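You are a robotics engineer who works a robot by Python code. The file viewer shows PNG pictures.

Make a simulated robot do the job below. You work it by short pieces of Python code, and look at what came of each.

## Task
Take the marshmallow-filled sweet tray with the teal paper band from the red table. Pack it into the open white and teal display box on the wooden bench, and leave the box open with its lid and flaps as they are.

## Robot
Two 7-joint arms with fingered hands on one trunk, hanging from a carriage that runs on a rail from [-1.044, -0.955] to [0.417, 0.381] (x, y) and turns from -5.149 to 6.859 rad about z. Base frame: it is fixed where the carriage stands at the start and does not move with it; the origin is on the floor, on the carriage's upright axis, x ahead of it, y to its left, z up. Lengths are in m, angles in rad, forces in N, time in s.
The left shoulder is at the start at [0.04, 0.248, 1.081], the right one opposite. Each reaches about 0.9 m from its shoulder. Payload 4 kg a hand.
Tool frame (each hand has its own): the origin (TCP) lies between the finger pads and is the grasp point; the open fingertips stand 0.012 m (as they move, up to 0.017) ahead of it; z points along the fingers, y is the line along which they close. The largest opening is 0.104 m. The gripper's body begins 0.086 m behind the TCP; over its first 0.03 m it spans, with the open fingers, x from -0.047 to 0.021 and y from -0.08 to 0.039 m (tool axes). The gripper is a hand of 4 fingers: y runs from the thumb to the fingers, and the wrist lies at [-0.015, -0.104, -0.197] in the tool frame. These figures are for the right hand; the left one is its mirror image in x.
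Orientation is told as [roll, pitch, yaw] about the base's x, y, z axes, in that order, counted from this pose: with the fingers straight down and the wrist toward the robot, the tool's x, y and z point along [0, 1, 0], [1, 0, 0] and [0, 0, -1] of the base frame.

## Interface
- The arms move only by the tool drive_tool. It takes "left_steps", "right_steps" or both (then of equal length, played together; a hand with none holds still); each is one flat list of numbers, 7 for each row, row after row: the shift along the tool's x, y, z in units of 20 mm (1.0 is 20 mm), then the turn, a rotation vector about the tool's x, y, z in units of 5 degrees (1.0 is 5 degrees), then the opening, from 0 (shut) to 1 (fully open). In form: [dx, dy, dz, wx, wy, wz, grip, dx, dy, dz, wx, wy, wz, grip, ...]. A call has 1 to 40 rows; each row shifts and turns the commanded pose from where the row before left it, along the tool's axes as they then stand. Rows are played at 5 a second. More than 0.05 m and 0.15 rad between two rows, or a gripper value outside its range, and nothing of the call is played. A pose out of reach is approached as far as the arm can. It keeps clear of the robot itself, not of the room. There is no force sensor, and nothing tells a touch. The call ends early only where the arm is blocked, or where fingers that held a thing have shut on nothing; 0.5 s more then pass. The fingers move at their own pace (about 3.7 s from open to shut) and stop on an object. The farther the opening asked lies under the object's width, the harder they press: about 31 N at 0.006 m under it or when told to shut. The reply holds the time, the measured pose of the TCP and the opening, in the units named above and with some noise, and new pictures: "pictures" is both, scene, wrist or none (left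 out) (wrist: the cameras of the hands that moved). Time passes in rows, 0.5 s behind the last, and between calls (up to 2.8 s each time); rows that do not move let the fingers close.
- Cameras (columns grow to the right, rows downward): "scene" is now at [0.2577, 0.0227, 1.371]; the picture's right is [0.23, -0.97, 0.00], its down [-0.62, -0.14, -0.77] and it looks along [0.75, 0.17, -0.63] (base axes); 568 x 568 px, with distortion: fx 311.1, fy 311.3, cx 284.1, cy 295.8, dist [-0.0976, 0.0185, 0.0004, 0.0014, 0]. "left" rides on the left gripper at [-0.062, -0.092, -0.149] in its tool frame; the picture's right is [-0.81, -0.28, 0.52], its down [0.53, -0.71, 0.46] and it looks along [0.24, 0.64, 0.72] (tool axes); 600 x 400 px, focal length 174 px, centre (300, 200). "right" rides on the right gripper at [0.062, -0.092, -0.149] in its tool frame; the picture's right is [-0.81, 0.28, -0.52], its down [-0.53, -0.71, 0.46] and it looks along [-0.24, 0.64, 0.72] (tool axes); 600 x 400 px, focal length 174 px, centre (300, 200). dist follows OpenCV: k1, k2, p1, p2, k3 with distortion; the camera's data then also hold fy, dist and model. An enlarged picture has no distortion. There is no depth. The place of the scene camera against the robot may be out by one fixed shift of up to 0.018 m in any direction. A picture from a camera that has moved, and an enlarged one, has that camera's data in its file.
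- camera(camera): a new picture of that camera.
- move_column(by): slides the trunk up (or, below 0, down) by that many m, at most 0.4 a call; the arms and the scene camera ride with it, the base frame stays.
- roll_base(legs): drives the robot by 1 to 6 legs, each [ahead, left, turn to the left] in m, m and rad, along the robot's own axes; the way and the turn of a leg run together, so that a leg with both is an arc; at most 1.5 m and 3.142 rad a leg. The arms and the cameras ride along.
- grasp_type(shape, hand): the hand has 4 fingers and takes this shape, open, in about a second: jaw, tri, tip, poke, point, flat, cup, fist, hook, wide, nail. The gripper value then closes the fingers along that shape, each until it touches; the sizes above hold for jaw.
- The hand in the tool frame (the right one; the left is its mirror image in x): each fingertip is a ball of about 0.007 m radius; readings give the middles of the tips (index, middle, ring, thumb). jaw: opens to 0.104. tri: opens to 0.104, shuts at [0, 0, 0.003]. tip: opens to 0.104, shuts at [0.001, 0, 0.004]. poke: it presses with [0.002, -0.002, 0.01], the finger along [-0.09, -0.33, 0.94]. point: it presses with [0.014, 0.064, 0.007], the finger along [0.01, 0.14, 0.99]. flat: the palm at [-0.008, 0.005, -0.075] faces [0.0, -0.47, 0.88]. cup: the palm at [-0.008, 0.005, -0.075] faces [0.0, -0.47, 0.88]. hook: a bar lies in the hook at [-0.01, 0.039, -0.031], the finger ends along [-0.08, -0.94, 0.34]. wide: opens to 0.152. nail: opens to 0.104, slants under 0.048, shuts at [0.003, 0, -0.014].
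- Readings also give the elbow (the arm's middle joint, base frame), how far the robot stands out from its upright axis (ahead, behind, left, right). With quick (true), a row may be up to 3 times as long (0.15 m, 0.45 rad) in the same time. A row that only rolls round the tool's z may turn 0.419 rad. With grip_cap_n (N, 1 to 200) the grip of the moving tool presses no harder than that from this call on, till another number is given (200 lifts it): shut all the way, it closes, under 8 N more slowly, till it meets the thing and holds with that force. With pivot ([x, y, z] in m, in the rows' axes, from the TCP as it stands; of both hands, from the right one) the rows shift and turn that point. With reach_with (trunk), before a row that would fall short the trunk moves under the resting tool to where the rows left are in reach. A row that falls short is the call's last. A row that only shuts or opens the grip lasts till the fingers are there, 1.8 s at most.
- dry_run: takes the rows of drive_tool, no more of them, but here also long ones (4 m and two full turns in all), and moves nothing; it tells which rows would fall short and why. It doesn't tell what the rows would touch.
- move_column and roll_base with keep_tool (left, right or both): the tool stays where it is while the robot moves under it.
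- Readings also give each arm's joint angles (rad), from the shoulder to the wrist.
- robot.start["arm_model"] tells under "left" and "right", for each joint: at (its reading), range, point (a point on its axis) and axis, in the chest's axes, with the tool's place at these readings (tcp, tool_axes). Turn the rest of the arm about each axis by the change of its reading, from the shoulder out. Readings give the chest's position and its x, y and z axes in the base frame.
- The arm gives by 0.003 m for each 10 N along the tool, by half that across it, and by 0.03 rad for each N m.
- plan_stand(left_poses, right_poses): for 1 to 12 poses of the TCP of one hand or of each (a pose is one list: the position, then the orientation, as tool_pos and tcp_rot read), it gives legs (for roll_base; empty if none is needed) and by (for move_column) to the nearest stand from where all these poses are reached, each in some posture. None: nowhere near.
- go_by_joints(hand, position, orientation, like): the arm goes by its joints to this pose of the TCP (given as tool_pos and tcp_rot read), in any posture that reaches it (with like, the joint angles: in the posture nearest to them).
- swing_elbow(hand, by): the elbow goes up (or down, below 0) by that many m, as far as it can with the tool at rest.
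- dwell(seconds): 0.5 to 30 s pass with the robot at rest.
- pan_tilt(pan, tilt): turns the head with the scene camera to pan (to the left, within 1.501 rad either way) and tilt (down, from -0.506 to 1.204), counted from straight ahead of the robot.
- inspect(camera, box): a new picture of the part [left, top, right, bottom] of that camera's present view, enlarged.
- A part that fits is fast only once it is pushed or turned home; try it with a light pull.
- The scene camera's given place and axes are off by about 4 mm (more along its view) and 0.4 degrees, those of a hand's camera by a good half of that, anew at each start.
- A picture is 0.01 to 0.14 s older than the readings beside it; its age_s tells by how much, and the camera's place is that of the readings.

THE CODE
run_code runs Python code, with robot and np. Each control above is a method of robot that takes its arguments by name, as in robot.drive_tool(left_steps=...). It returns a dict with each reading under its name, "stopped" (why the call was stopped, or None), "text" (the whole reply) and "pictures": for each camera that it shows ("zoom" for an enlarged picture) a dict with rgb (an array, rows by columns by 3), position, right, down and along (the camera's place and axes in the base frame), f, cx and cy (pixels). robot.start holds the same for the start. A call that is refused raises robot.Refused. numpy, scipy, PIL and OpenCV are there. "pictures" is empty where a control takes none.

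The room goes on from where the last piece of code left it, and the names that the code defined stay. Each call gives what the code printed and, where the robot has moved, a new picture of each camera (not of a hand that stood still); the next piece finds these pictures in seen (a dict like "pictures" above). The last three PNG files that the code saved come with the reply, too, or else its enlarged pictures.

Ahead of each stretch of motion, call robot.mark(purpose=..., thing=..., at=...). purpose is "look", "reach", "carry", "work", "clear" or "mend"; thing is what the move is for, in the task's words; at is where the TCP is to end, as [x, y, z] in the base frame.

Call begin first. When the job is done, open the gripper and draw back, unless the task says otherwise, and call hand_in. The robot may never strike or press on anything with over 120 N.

Request:
begin()

```text
The code runs in /workdir/runs/start0.
time_s: 0.0
left_tool_pos: [0.5561, 0.3105, 0.9755]
left_tcp_rot: [0.0, -0.002, 0.0]
left_grip_width: 0.1036
left_shape: jaw
left_fingertips: [[-0.0056, 0.0579, 0.0029], [0.0112, 0.0587, 0.0035], [0.0284, 0.0598, 0.0001], [0.0004, -0.0589, 0.0019]]
left_joint angles: [0.747, 0.576, -0.143, 1.958, 0.625, -1.915, 0.342]
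left_elbow: [0.247, 0.4201, 0.8989]
right_tool_pos: [0.6221, -0.1323, 1.0183]
right_tcp_rot: [0.0, -0.002, 0.0]
right_grip_width: 0.1039
right_shape: jaw
right_fingertips: [[0.0056, 0.0578, 0.0035], [-0.0109, 0.0592, 0.0035], [-0.0284, 0.059, 0.0006], [-0.0009, -0.0583, 0.0007]]
right_joint angles: [1.663, 0.642, -1.335, 1.641, -2.012, 1.492, -2.18]
right_elbow: [0.3161, -0.417, 1.1124]
trunk travel left (down, up): [-0.203, 0.56]
robot x, y, heading: [-0.0037, -0.0014, -0.001]
stands out: [0.699, 0.094, 0.498, 0.494]
chest position: [-0.0003, 0.0001, 1.0814]
chest axes: [[1.0, 0.0, 0.0], [0.0, 1.0, 0.0], [0.0, 0.0, 1.0]]
head pan, tilt: [0.229, 0.686]
at 0 s; pictures: scene, right, left
```

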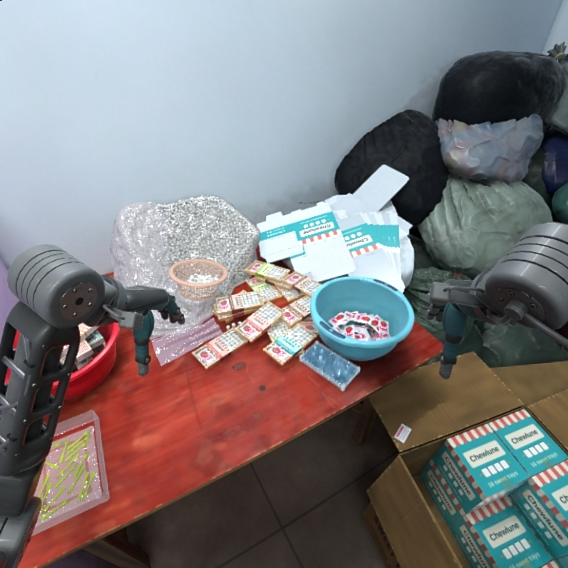

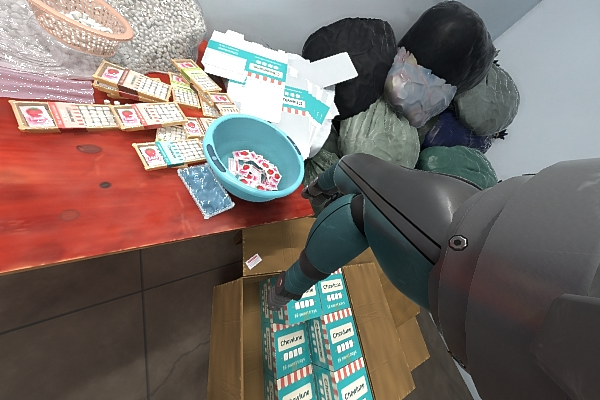

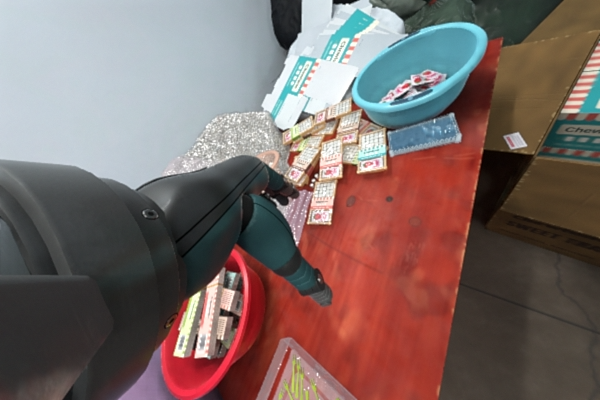

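```python
import json
print(robot.start.keys())
print(json.dumps(robot.start['arm_model'], default=lambda o: np.round(np.array(o),4).tolist()))
for k,v in robot.start['pictures'].items():
    print(k,{a:(b if a!='rgb' else b.shape) for a,b in v.items()})
r=robot.inspect(camera='scene',box=[230,280,370,420])
print(r['text'])
print({a:(b if a!='rgb' else b.shape) for a,b in r['pictures']['zoom'].items()})
Z1=r['pictures']['zoom']
r=robot.inspect(camera='right',box=[110,100,250,210]); Z2=r['pictures']['zoom']
r=robot.inspect(camera='left',box=[320,100,430,200]); Z3=r['pictures']['zoom']
```

```text
dict_keys(['stopped', 'text', 'time_s', 'left_tool_pos', 'left_tcp_rot', 'left_grip_width', 'left_shape', 'left_fingertips', 'left_joint angles', 'left_elbow', 'right_tool_pos', 'right_tcp_rot', 'right_grip_width', 'right_shape', 'right_fingertips', 'right_joint angles', 'right_elbow', 'trunk travel left (down, up)', 'robot x, y, heading', 'stands out', 'chest position', 'chest axes', 'head pan, tilt', 'pictures', 'arm_model'])
{"left": {"at": [0.74752, 0.57666, -0.14277, 1.95861, 0.6257, -1.91463, 0.34278], "range": [[-1.15192, 2.96706], [-0.40143, 2.56563], [-2.56563, 2.56563], [0.03491, 2.51327], [-2.86234, 2.86234], [-2.00713, 2.00713], [-3.00197, 3.00197]], "point": [[0.04, 0.1765, 0.0], [0.04, 0.2483, 0.0], [0.0954, 0.3013, -0.0598], [0.2488, 0.4215, -0.1805], [0.331, 0.4001, -0.1006], [0.4518, 0.3244, 0.0913], [0.4849, 0.3244, 0.0474]], "axis": [[0.0, -1.0, 0.0], [0.7334, 0.0, 0.6798], [-0.5698, -0.5453, 0.6148], [0.2625, -0.8297, -0.4925], [-0.5054, 0.3166, -0.8027], [-0.2686, -0.9418, -0.2023], [-0.6017, 0.0, 0.7987]], "slides": [false, false, false, false, false, false, false], "tcp": [0.5562, 0.3094, -0.1059], "tool_axes": [[0.0001, 1.0, 0.0001], [1.0, -0.0001, -0.0001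], [-0.0001, 0.0001, -1.0]]}, "right": {"at": [1.66382, 0.64246, -1.3357, 1.63991, -2.01324, 1.49226, -2.17904], "range": [[-1.15192, 2.96706], [-0.40143, 2.56563], [-2.56563, 2.56563], [0.03491, 2.51327], [-2.86234, 2.86234], [-2.00713, 2.00713], [-3.00197, 3.00197]], "point": [[0.04, -0.1765, 0.0], [0.04, -0.2483, 0.0], [0.1176, -0.3066, 0.0073], [0.3158, -0.4188, 0.033], [0.3979, -0.3435, 0.0674], [0.518, -0.1479, 0.1344], [0.5511, -0.1479, 0.0904]], "axis": [[0.0, -1.0, 0.0], [0.093, 0.0, -0.9957], [0.7971, -0.5992, 0.0744], [-0.2293, -0.1864, 0.9553], [0.5021, 0.8181, 0.2802], [-0.6554, 0.5714, -0.4939], [0.6019, 0.0, -0.7986]], "slides": [false, false, false, false, false, false, false], "tcp": [0.6224, -0.1329, -0.0629], "tool_axes": [[-0.0001, 1.0, -0.0001], [1.0, 0.0001, 0.0001], [0.0001, -0.0001, -1.0]]}}
scene {'position': array([0.2577, 0.0227, 1.371 ]), 'right': array([ 0.2263, -0.9741,  0.    ]), 'down': array([-0.6173, -0.1434, -0.7735]), 'along': array([ 0.7535,  0.175 , -0.6337]), 'f': 311.1, 'cx': 284.1, 'cy': 295.8, 'fy': 311.3, 'dist': array([-0.0976,  0.0185,  0.0004,  0.0014,  0.    ]), 'model': 'radial', 'age_s': 0.021, 'rgb': (568, 568, 3)}
right {'position': array([ 0.531 , -0.0715,  1.1665]), 'right': array([ 0.2746, -0.8109,  0.5167]), 'down': array([-0.7136, -0.5321, -0.4558]), 'along': array([ 0.6445, -0.2437, -0.7247]), 'f': 173.7, 'cx': 300.0, 'cy': 200.0, 'age_s': 0.042, 'rgb': (400, 600, 3)}
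left {'position': array([0.4649, 0.2471, 1.1233]), 'right': array([-0.2759, -0.8104, -0.5168]), 'down': array([-0.7129,  0.5332, -0.4555]), 'along': array([ 0.6447,  0.2427, -0.7248]), 'f': 173.7, 'cx': 300.0, 'cy': 200.0, 'age_s': 0.025, 'rgb': (400, 600, 3)}
3.97 times; it has an f, cx and cy of its own
{'position': array([0.2577, 0.0227, 1.371 ]), 'right': array([ 0.2263, -0.9741,  0.    ]), 'down': array([-0.6173, -0.1434, -0.7735]), 'along': array([ 0.7535,  0.175 , -0.6337]), 'f': 1235.9, 'cx': 219.4, 'cy': 63.5, 'age_s': 0.021, 'rgb': (568, 568, 3)}
at 0 s; pictures: 002_zoom.png, 003_zoom.png, 004_zoom.png
```

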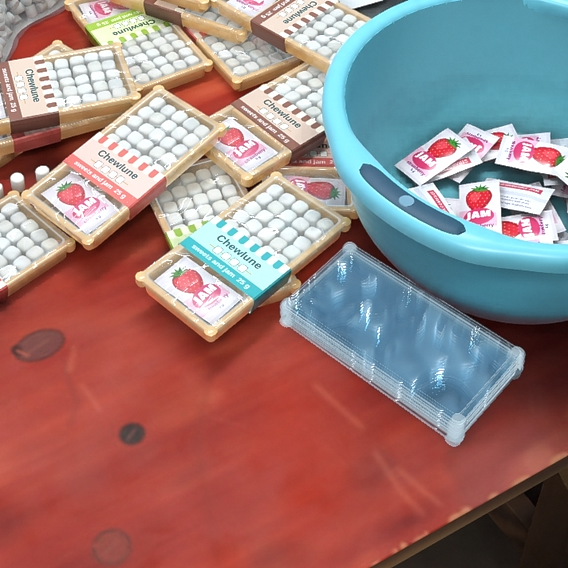

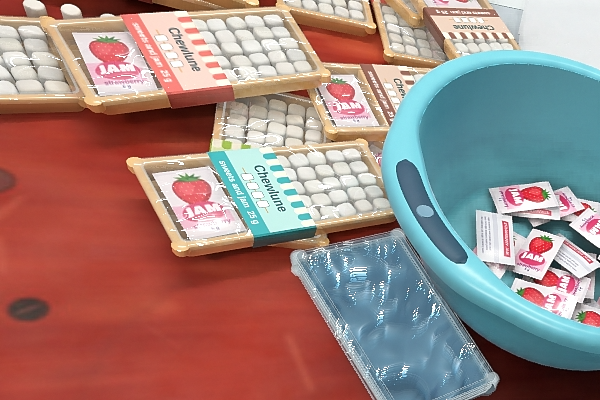

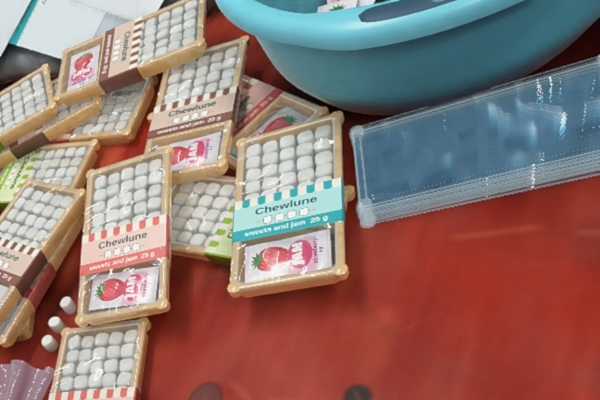

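```python
import cv2
from PIL import Image
from scipy.spatial.transform import Rotation as Rot
np.set_printoptions(precision=4,suppress=True)
def ray(P,u,v):
    if 'dist' in P and P.get('dist') is not None:
        K=np.array([[P['f'],0,P['cx']],[0,P.get('fy',P['f']),P['cy']],[0,0,1]])
        x,y=cv2.undistortPoints(np.array([[[u,v]]],float),K,np.array(P['dist']))[0,0]
    else:
        x=(u-P['cx'])/P['f'];y=(v-P['cy'])/P['f']
    d=x*np.array(P['right'])+y*np.array(P['down'])+np.array(P['along'])
    return np.array(P['position']),d/np.linalg.norm(d)
def onz(P,u,v,z):
    o,d=ray(P,u,v);return o+d*(z-o[2])/d[2]
def tri(obs):
    A=np.zeros((3,3));b=np.zeros(3);R=[]
    for P,u,v in obs:
        o,d=ray(P,u,v);M=np.eye(3)-np.outer(d,d);A+=M;b+=M@o;R.append((o,M))
    p=np.linalg.solve(A,b)
    return p,np.array([np.linalg.norm(M@(p-o)) for o,M in R])
def proj(P,p):
    q=np.array(p)-np.array(P['position'])
    x=q@P['right']/(q@P['along']);y=q@P['down']/(q@P['along'])
    if 'dist' in P and P.get('dist') is not None:
        k1,k2,p1,p2,k3=P['dist'];r2=x*x+y*y;s=1+k1*r2+k2*r2*r2
        x,y=x*s+2*p1*x*y+p2*(r2+2*x*x),y*s+p1*(r2+2*y*y)+2*p2*x*y
    return np.array([P['f']*x+P['cx'],P.get('fy',P['f'])*y+P['cy']])
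zs=robot.inspect(camera='scene',box=[250,305,345,400])['pictures']['zoom']
zr=robot.inspect(camera='right',box=[122,120,222,187])['pictures']['zoom']
zl=robot.inspect(camera='left',box=[325,118,425,185])['pictures']['zoom']
for n,P in (('a',zs),('b',zr),('c',zl)):
    im=Image.fromarray(P['rgb']); im.resize((im.width*2,im.height*2),Image.LANCZOS).save(n+'.png')
```

```text
at 0 s; pictures: a.png, b.png, c.png
```

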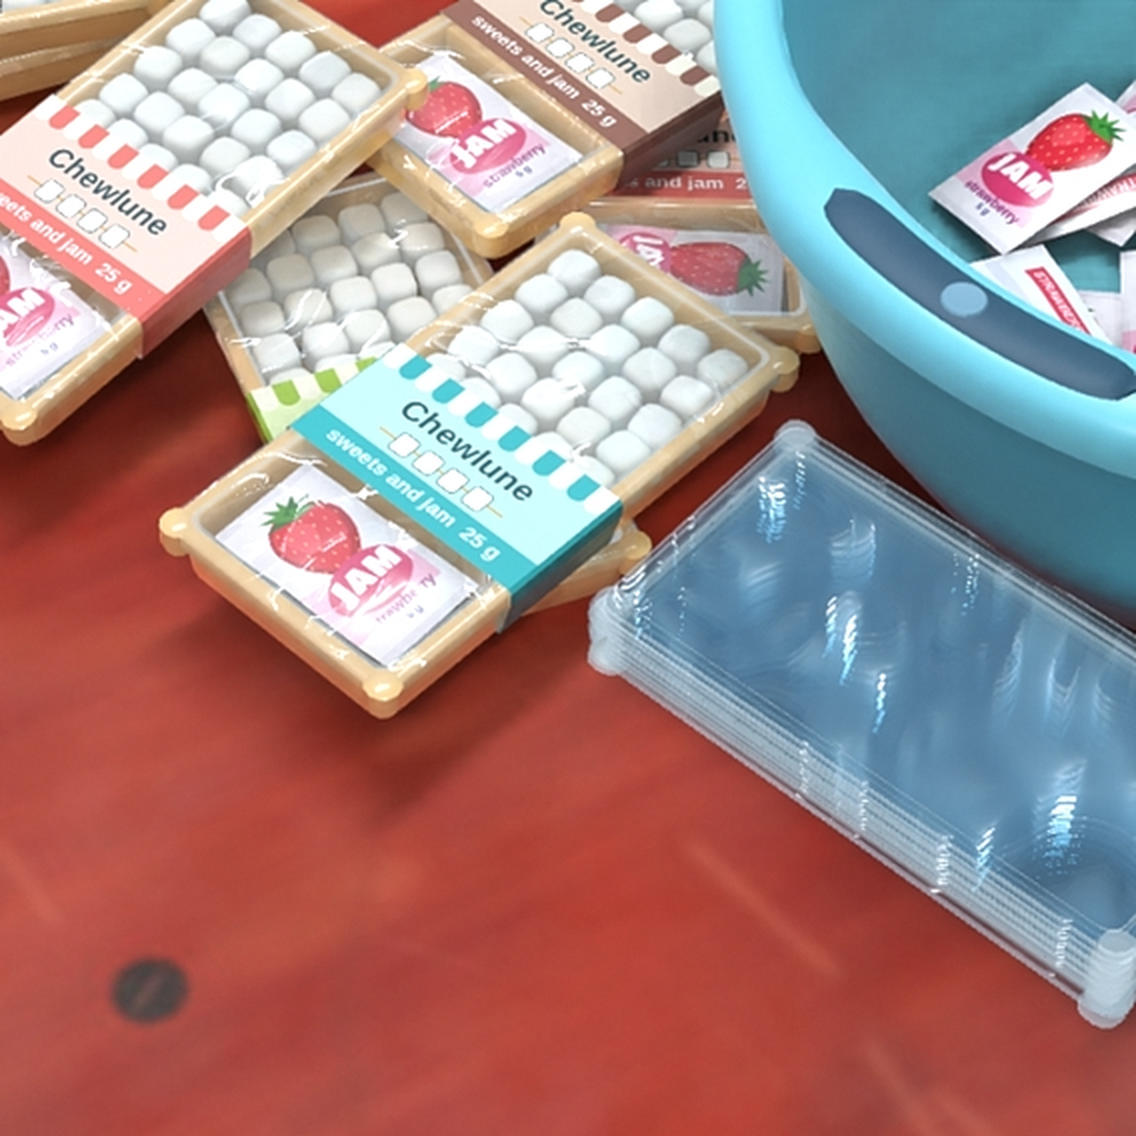

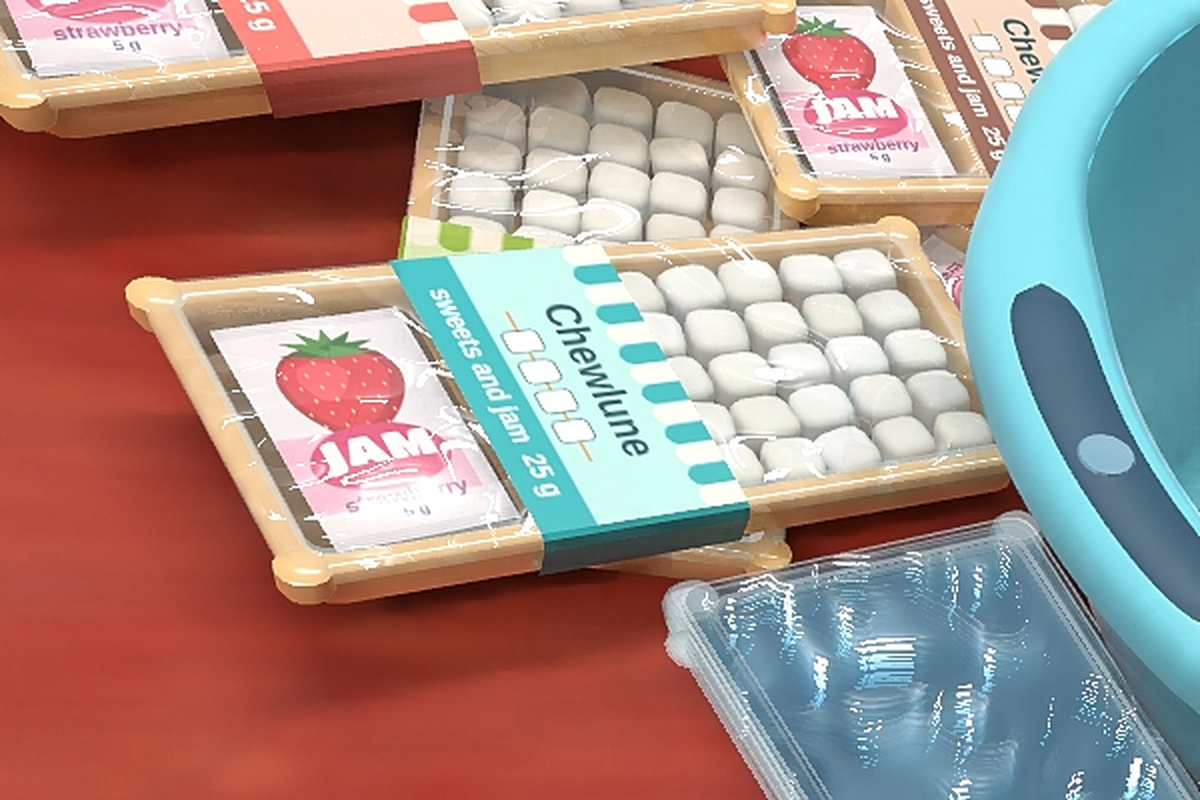

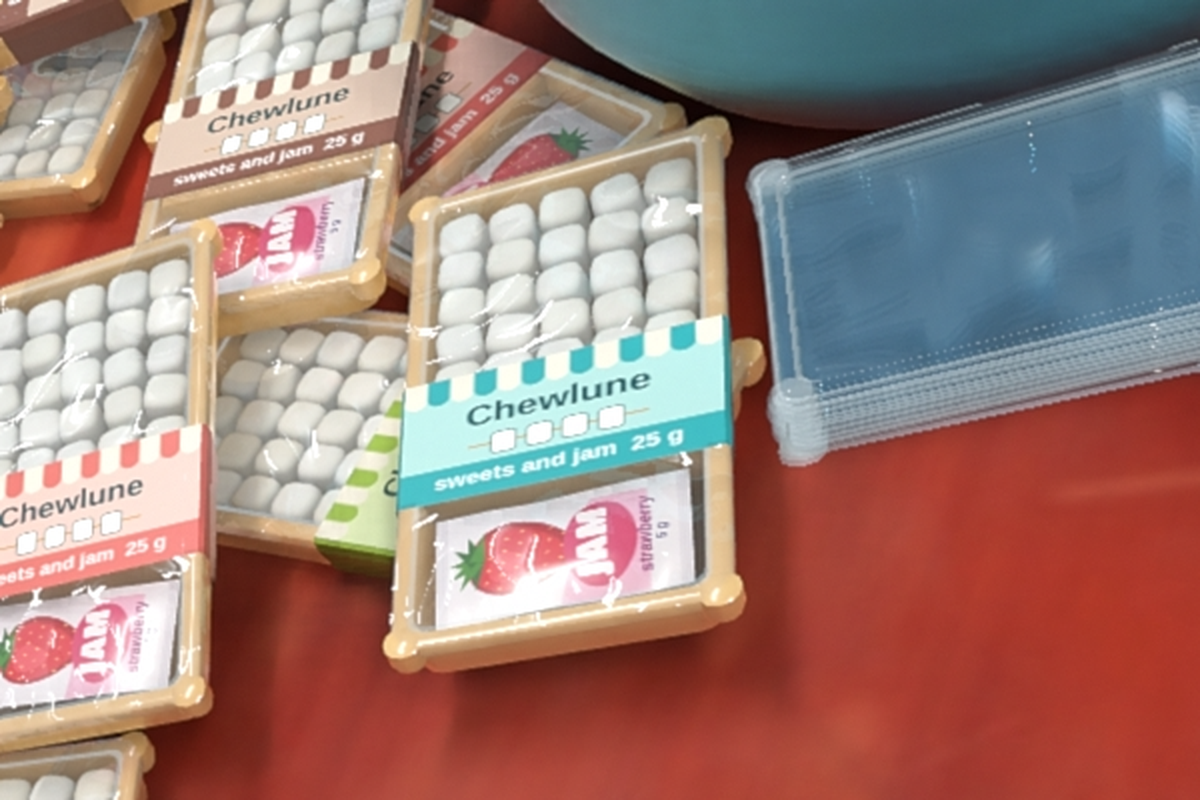

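```python
def h(P,u,v): return (P,u/2-0.25,v/2-0.25)
pts={'NL':[(178,521),(153,293),(402,645)],
'NR':[(382,687),(301,568),(722,590)],
'FL':[(575,223),(897,227),(424,208)],
'FR':[(782,360),None,(713,128)],
'bandNL':[(293,425),(391,261),(397,511)],
'bandNR':[(513,593),(542,540),(731,442)],
'bandFR':[(622,500),(748,503),(727,315)],
'bandFL':[(404,344),(598,243),(405,388)],
'greenC':[(635,545),(770,548),(748,349)],
'lid1':[(797,433),(1015,524),(771,176)],
'lid2':[(610,603),(692,600),(793,392)],
'pinkFR':[(412,80),(778,8),(204,232)],
'pinkNR':[(20,415),(22,103),(191,691)],
'brownNR':[(492,230),(797,187),(367,270)],
}
T={}
for k,v in pts.items():
    obs=[h(P,*x) for P,x in zip((zs,zr,zl),v) if x]
    p,e=tri(obs);T[k]=p
    print(k,p,e, tri(obs[1:])[0] if len(obs)==3 else '')
print(np.linalg.norm(T['NL']-T['NR']),np.linalg.norm(T['NL']-T['FL']),np.linalg.norm(T['bandNL']-T['bandNR']))
S0=robot.start['pictures']
print('knot',tri([h(zs,149,990),(Z2,28,309),(Z3,357,393)]))
robot.mark(purpose='look',thing='display box on the wooden bench',at=robot.start['right_tool_pos'])
r=robot.pan_tilt(pan=-1.4,tilt=0.7)
print(r['text'])
```

```text
NL [0.7642 0.1945 0.7562] [0.0024 0.0014 0.0021] [0.7638 0.1957 0.7556]
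NR [0.7316 0.1409 0.7555] [0.0023 0.0015 0.0016] [0.7311 0.1422 0.7555]
FL [0.8758 0.1275 0.7551] [0.0021 0.0014 0.0019] [0.8751 0.1284 0.755 ]
FR [0.8477 0.0713 0.7495] [0.0015 0.0015] 
bandNL [0.7971 0.1773 0.7562] [0.0026 0.0016 0.0021] [0.7966 0.1787 0.7558]
bandNR [0.7612 0.1195 0.7563] [0.0028 0.0016 0.0016] [0.7606 0.121  0.7563]
bandFR [0.7921 0.1014 0.756 ] [0.0027 0.0016 0.002 ] [0.7913 0.1027 0.7558]
bandFL [0.8269 0.1587 0.7567] [0.0026 0.0016 0.0019] [0.8263 0.16   0.7566]
greenC [0.7943 0.098  0.7405] [0.0024 0.0021 0.002 ] [0.7937 0.0993 0.7407]
lid1 [0.8319 0.0678 0.743 ] [0.003  0.0019 0.0022] [0.8308 0.0692 0.7429]
lid2 [0.774  0.0997 0.7432] [0.0022 0.0012 0.0013] [0.7735 0.1008 0.7431]
pinkFR [0.898  0.1721 0.771 ] [0.0024 0.0009 0.0022] [0.8971 0.1727 0.7704]
pinkNR [0.7856 0.2365 0.7563] [0.0019 0.0005 0.0016] [0.7852 0.2372 0.7554]
brownNR [0.8695 0.1466 0.755 ] [0.0021 0.0017 0.002 ] [0.8689 0.1475 0.7549]
0.06277597346314398 0.1301447590915667 0.06807478555975502
knot (array([0.6693, 0.1743, 0.7273]), array([0.002 , 0.0012, 0.001 ]))
time_s: 2.1
left_tool_pos: [0.5561, 0.3105, 0.9755]
left_tcp_rot: [0.0, -0.002, 0.0]
left_grip_width: 0.1036
left_shape: jaw
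left_fingertips: [[-0.0056, 0.0579, 0.0029], [0.0112, 0.0587, 0.0035], [0.0284, 0.0598, 0.0001], [0.0004, -0.0589, 0.0019]]
left_joint angles: [0.747, 0.576, -0.143, 1.958, 0.625, -1.915, 0.342]
left_elbow: [0.247, 0.4201, 0.8989]
right_tool_pos: [0.622, -0.1323, 1.0183]
right_tcp_rot: [0.0, -0.002, 0.0]
right_grip_width: 0.1039
right_shape: jaw
right_fingertips: [[0.0056, 0.0578, 0.0035], [-0.0109, 0.0592, 0.0035], [-0.0284, 0.059, 0.0006], [-0.0009, -0.0583, 0.0007]]
right_joint angles: [1.663, 0.642, -1.335, 1.641, -2.012, 1.492, -2.18]
right_elbow: [0.3161, -0.417, 1.1124]
trunk travel left (down, up): [-0.203, 0.56]
robot x, y, heading: [-0.0037, -0.0014, -0.001]
stands out: [0.698, 0.094, 0.498, 0.494]
chest position: [-0.0003, 0.0001, 1.0814]
chest axes: [[1.0, 0.0, 0.0], [0.0, 1.0, 0.0], [0.0, 0.0, 1.0]]
head pan, tilt: [-1.398, 0.702]
at 2 s; pictures: scene
```

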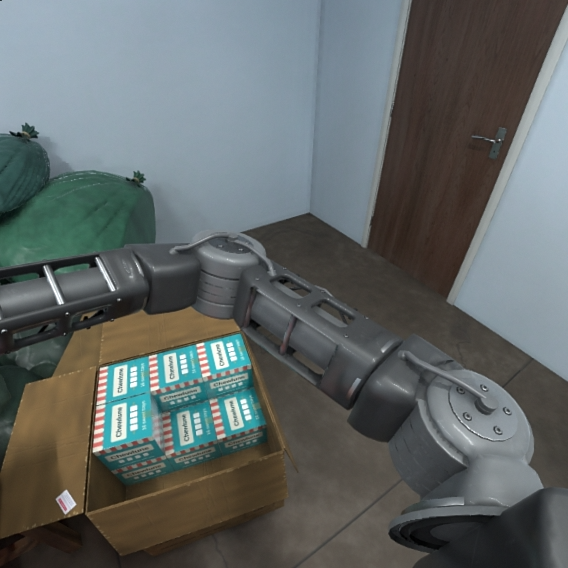

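```python
SR=seen['scene']
r=robot.pan_tilt(pan=1.5,tilt=0.7)
SL=r['pictures']['scene']
print({a:b for a,b in SL.items() if a!='rgb'})
```

```text
{'position': array([0.167 , 0.0993, 1.3696]), 'right': array([ 0.9975, -0.0704,  0.    ]), 'down': array([-0.0454, -0.6435, -0.7641]), 'along': array([ 0.0538,  0.7622, -0.6451]), 'f': 311.1, 'cx': 284.1, 'cy': 295.8, 'fy': 311.3, 'dist': array([-0.0976,  0.0185,  0.0004,  0.0014,  0.    ]), 'model': 'radial', 'age_s': 0.035}
at 5 s; pictures: scene
```

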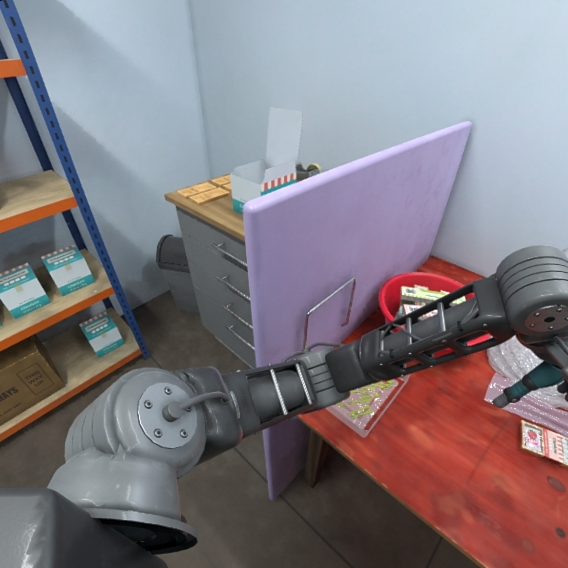

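```python
def sv(P,n,k=2):
    im=Image.fromarray(P['rgb']); im.resize((im.width*k,im.height*k),Image.LANCZOS).save(n+'.png')
B1=robot.inspect(camera='scene',box=[210,100,330,220])['pictures']['zoom']
B2=robot.inspect(camera='scene',box=[140,90,420,370])['pictures']['zoom']
sv(B1,'a');sv(B2,'b');sv(SL,'c')
for n,(u,v,z) in dict(partfoot=(273,500,0),tablecorner=(300,418,0.727),tablefar=(432,256,0.727),benchfoot=(203,325,0),shelf=(148,358,0),shelf2=(0,440,0.08),tableedge=(480,566,.727),wall=(170,290,0)).items():
    print(n,onz(SL,u,v,z))
for n,(u,v,z) in dict(t1=(442,348,0.727),t2=(40,563,.727),t3=(250,462,.727)).items():
    print(n,onz(S0['scene'],u,v,z))
for n,(u,v,z) in dict(c=(310,213,0),door=(452,303,0),w=(560,380,0)).items():
    print(n,onz(SR,u,v,z))
```

```text
partfoot [0.1493 0.4801 0.    ]
tablecorner [0.226  0.4392 0.727 ]
tablefar [0.8088 1.0568 0.727 ]
benchfoot [-0.2393  1.4737  0.    ]
shelf [-0.5214  1.2309  0.    ]
shelf2 [-1.053   0.7257  0.08  ]
tableedge [0.495  0.1432 0.727 ]
wall [-0.5208  1.8381  0.    ]
t1 [ 0.9003 -0.2771  0.727 ]
t2 [0.2362 0.4428 0.727 ]
t3 [0.4941 0.1483 0.727 ]
c [ 0.4195 -3.0131  0.    ]
door [-0.6852 -1.8172  0.    ]
w [-1.1568 -1.2507  0.    ]
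at 5 s; pictures: a.png, b.png, c.png
```

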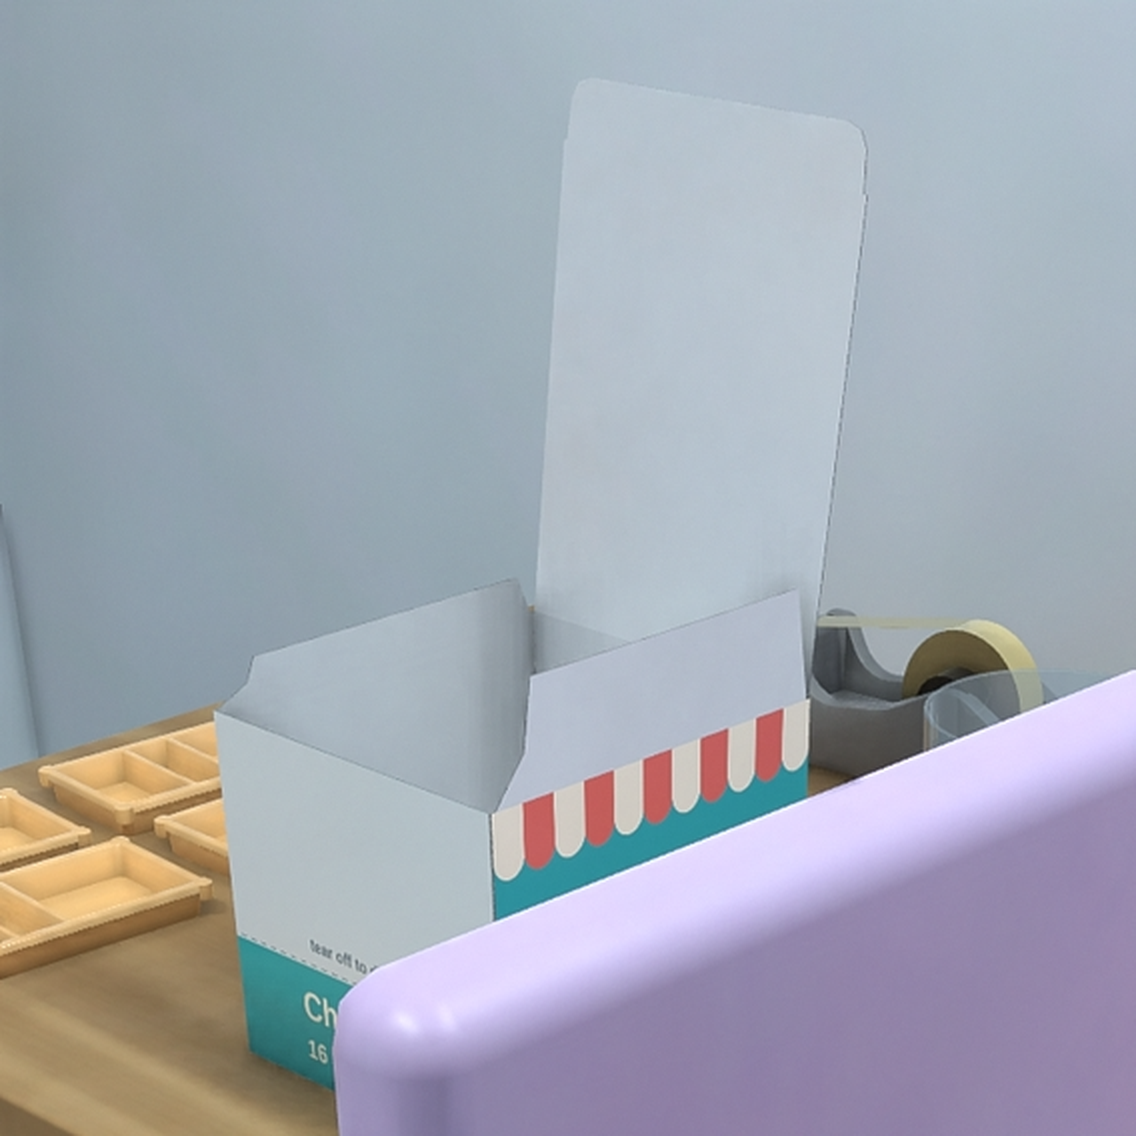

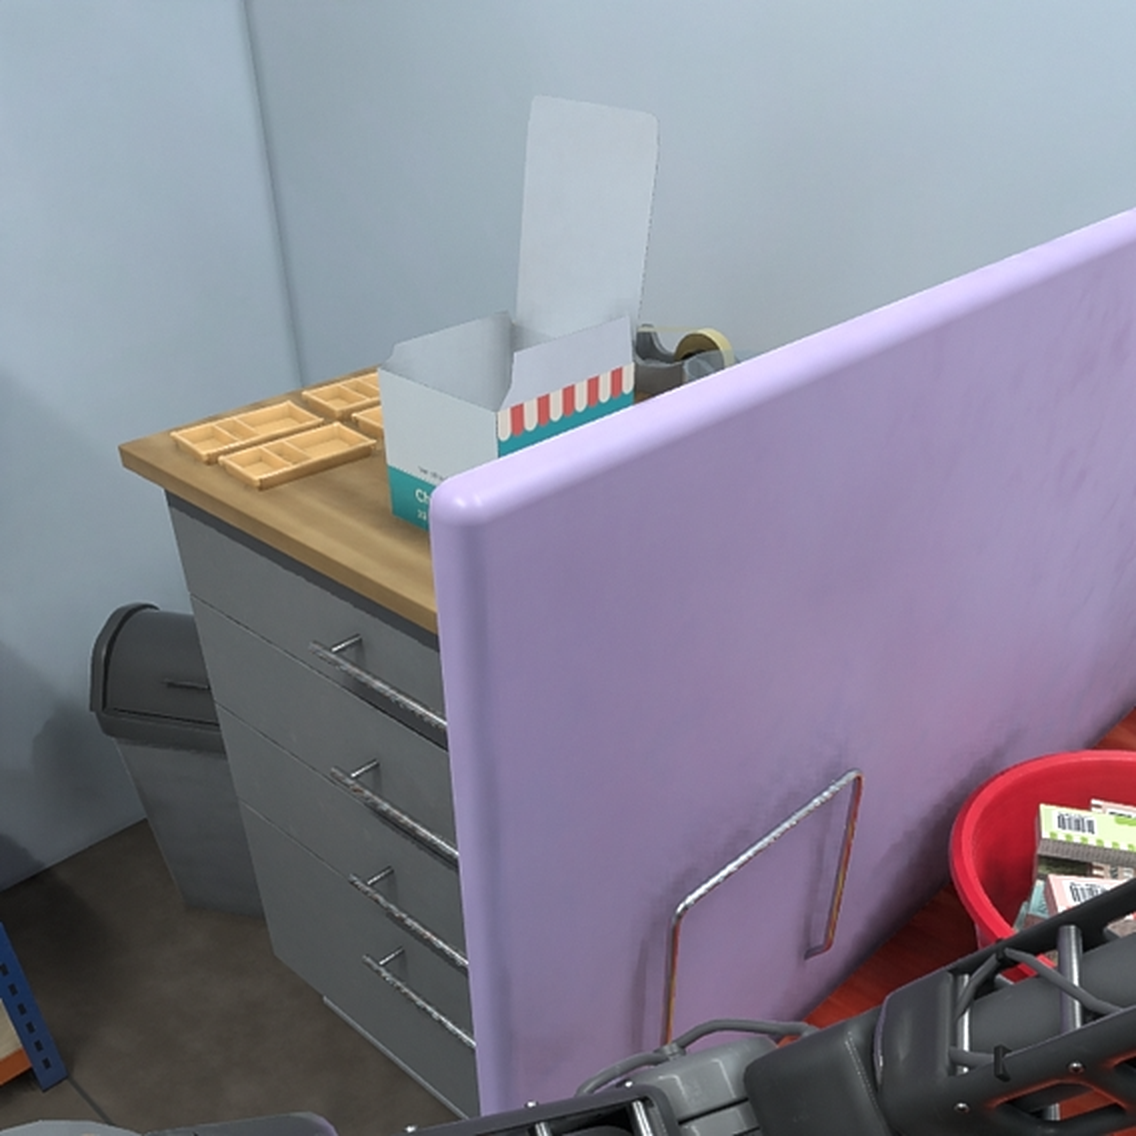

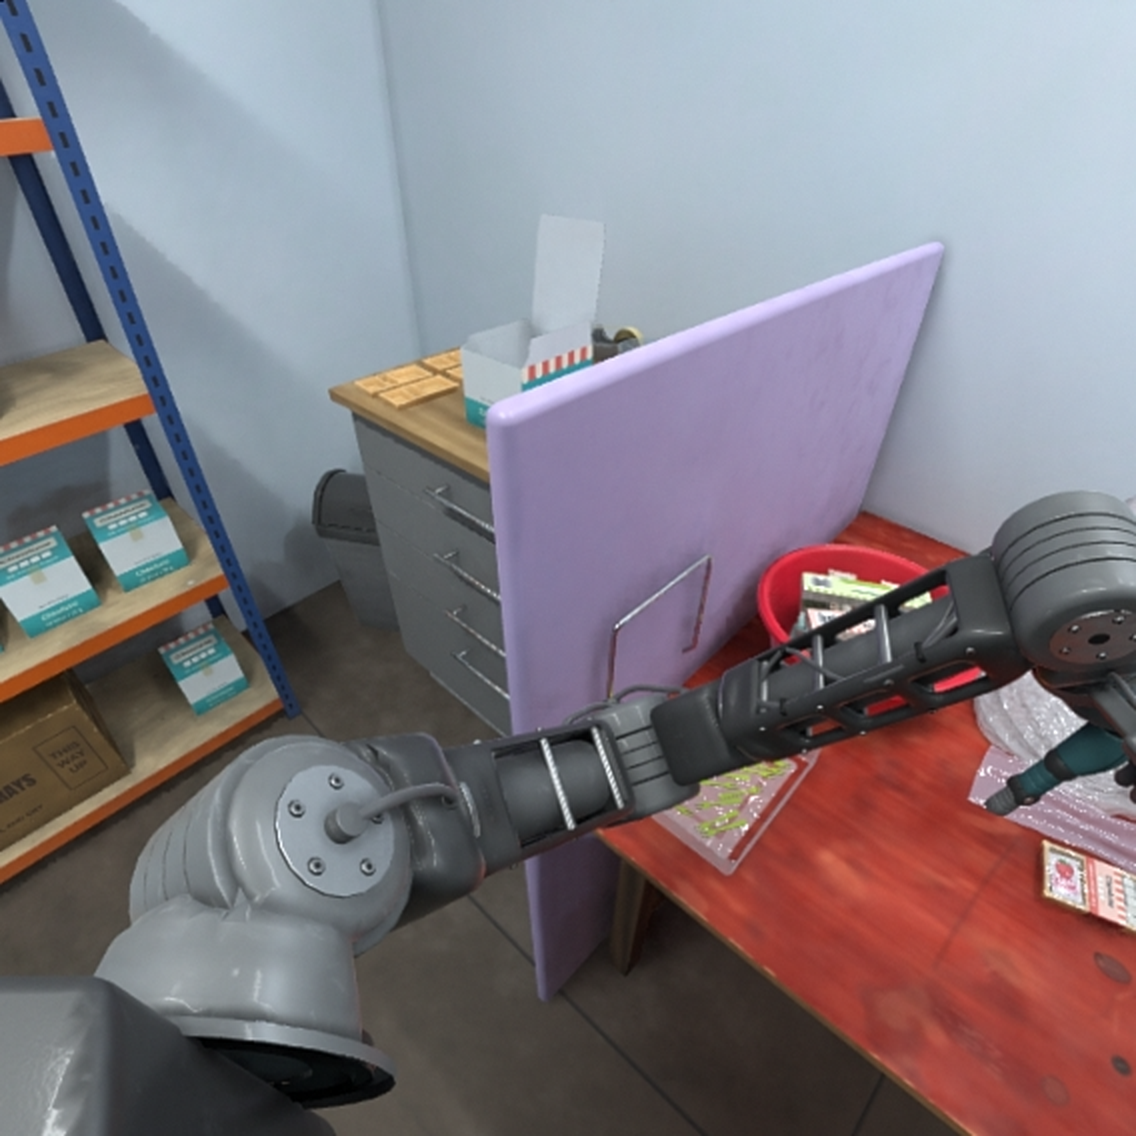

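```python
A=np.array([0.417+1.044,0.381+0.955,0]);A/=np.linalg.norm(A);Bv=np.array([-A[1],A[0],0])
def ab(p): return np.array([p@A,p@Bv,p[2]])
def vert(P,u,v,xy):
    o,d=ray(P,u,v);t=((np.array(xy[:2])-o[:2])@d[:2])/(d[:2]@d[:2]);return o+t*d
print('rail ang',np.degrees(np.arctan2(A[1],A[0])))
pf=onz(SL,272,500,0);print(ab(pf))
print('part top',vert(SL,250,205,pf), ab(vert(SL,250,205,pf)))
for z in (1.18,1.2,1.22): print(z,ab(onz(SL,250,204,z)),ab(onz(SL,469,121,z)))
bf=onz(*h(B2,275,955),0.08);print('benchfoot',bf,ab(bf), ab(onz(*h(B2,325,1003),0)),ab(onz(*h(B2,470,1120),0)))
for z in (0.75,0.8,0.85,0.9):
    q=[onz(*h(B2,*x),z+0.015) for x in [(221,461),(260,480),(373,440),(336,423)]]
    print(z,[round(np.linalg.norm(q[i]-q[(i+1)%4]),4) for i in range(4)])
    f=onz(*h(B1,250,1050),z);t=vert(*h(B1,215,711),f)
    c=[onz(*h(B1,*x),t[2]) for x in [(215,711),(491,813),(809,699),(533,612)]]
    print('  foot',ab(f),'H',t[2]-z,[ab(x) for x in c],[round(np.linalg.norm(c[i]-c[(i+1)%4]),4) for i in range(4)])
    print('  bench corner',ab(onz(*h(B2,119,446),z)))
```

```text
rail ang 42.441111893991504
[0.4315 0.2564 0.    ]
part top [0.1498 0.4806 1.2028] [0.4348 0.2536 1.2028]
1.18 [0.4705 0.2962 1.18  ] [1.4752 0.2982 1.18  ]
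1.2 [0.441  0.2608 1.2   ] [1.3397 0.2625 1.2   ]
1.22 [0.4114 0.2254 1.22  ] [1.2041 0.2269 1.22  ]
benchfoot [-0.2172  1.3907  0.08  ] [0.7782 1.1729 0.08  ] [0.8073 1.1059 0.    ] [0.8141 0.7807 0.    ]
0.75 [np.float64(0.0858), np.float64(0.1775), np.float64(0.084), np.float64(0.1807)]
  foot [1.0047 1.0581 0.75  ] H 0.17248355572367102 [array([1.0059, 1.0572, 0.9225]), array([1.006 , 0.8638, 0.9225]), array([1.215 , 0.8619, 0.9225]), array([1.2166, 1.0566, 0.9225])] [np.float64(0.1933), np.float64(0.209), np.float64(0.1947), np.float64(0.2106)]
  bench corner [0.8863 1.4895 0.75  ]
0.8 [np.float64(0.0787), np.float64(0.1628), np.float64(0.077), np.float64(0.1658)]
  foot [0.939  0.9695 0.8   ] H 0.15856461158844903 [array([0.9401, 0.9687, 0.9586]), array([0.9402, 0.791 , 0.9586]), array([1.1323, 0.7892, 0.9586]), array([1.1337, 0.9682, 0.9586])] [np.float64(0.1777), np.float64(0.1921), np.float64(0.179), np.float64(0.1936)]
  bench corner [0.8301 1.3661 0.8   ]
0.85 [np.float64(0.0716), np.float64(0.1481), np.float64(0.0701), np.float64(0.1508)]
  foot [0.8733 0.8809 0.85  ] H 0.14464566745322716 [array([0.8743, 0.8802, 0.9946]), array([0.8743, 0.7181, 0.9946]), array([1.0496, 0.7165, 0.9946]), array([1.0509, 0.8797, 0.9946])] [np.float64(0.1621), np.float64(0.1753), np.float64(0.1633), np.float64(0.1766)]
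  bench corner [0.7739 1.2427 0.85  ]
0.9 [np.float64(0.0645), np.float64(0.1335), np.float64(0.0631), np.float64(0.1359)]
  foot [0.8076 0.7924 0.9   ] H 0.13072672331800506 [array([0.8085, 0.7917, 1.0307]), array([0.8085, 0.6452, 1.0307]), array([0.9669, 0.6437, 1.0307]), array([0.9681, 0.7913, 1.0307])] [np.float64(0.1465), np.float64(0.1584), np.float64(0.1476), np.float64(0.1596)]
  bench corner [0.7178 1.1193 0.9   ]
at 5 s; pictures: none, as the robot has not moved
```

```python
HL0=robot.inspect(camera='scene',box=[388,235,568,415])['pictures']['zoom']
robot.mark(purpose='look',thing='sweet tray with the teal band',at=robot.start['right_tool_pos'])
r=robot.pan_tilt(pan=0.1,tilt=0.72)
S1=r['pictures']['scene']
HR=robot.inspect(camera='scene',box=[368,190,568,390])['pictures']['zoom']
HL=robot.inspect(camera='scene',box=[0,220,190,410])['pictures']['zoom']
sv(HL0,'a');sv(HR,'b');sv(HL,'c')
print(proj(HR,S0['right']['position'])*2,proj(HL,S0['left']['position'])*2,proj(HL0,S0['left']['position'])*2)
```

```text
[ 86.3522 492.8508] [584.0081 613.7931] [1137.2949  867.3931]
at 7 s; pictures: scene, a.png, b.png, c.png
```

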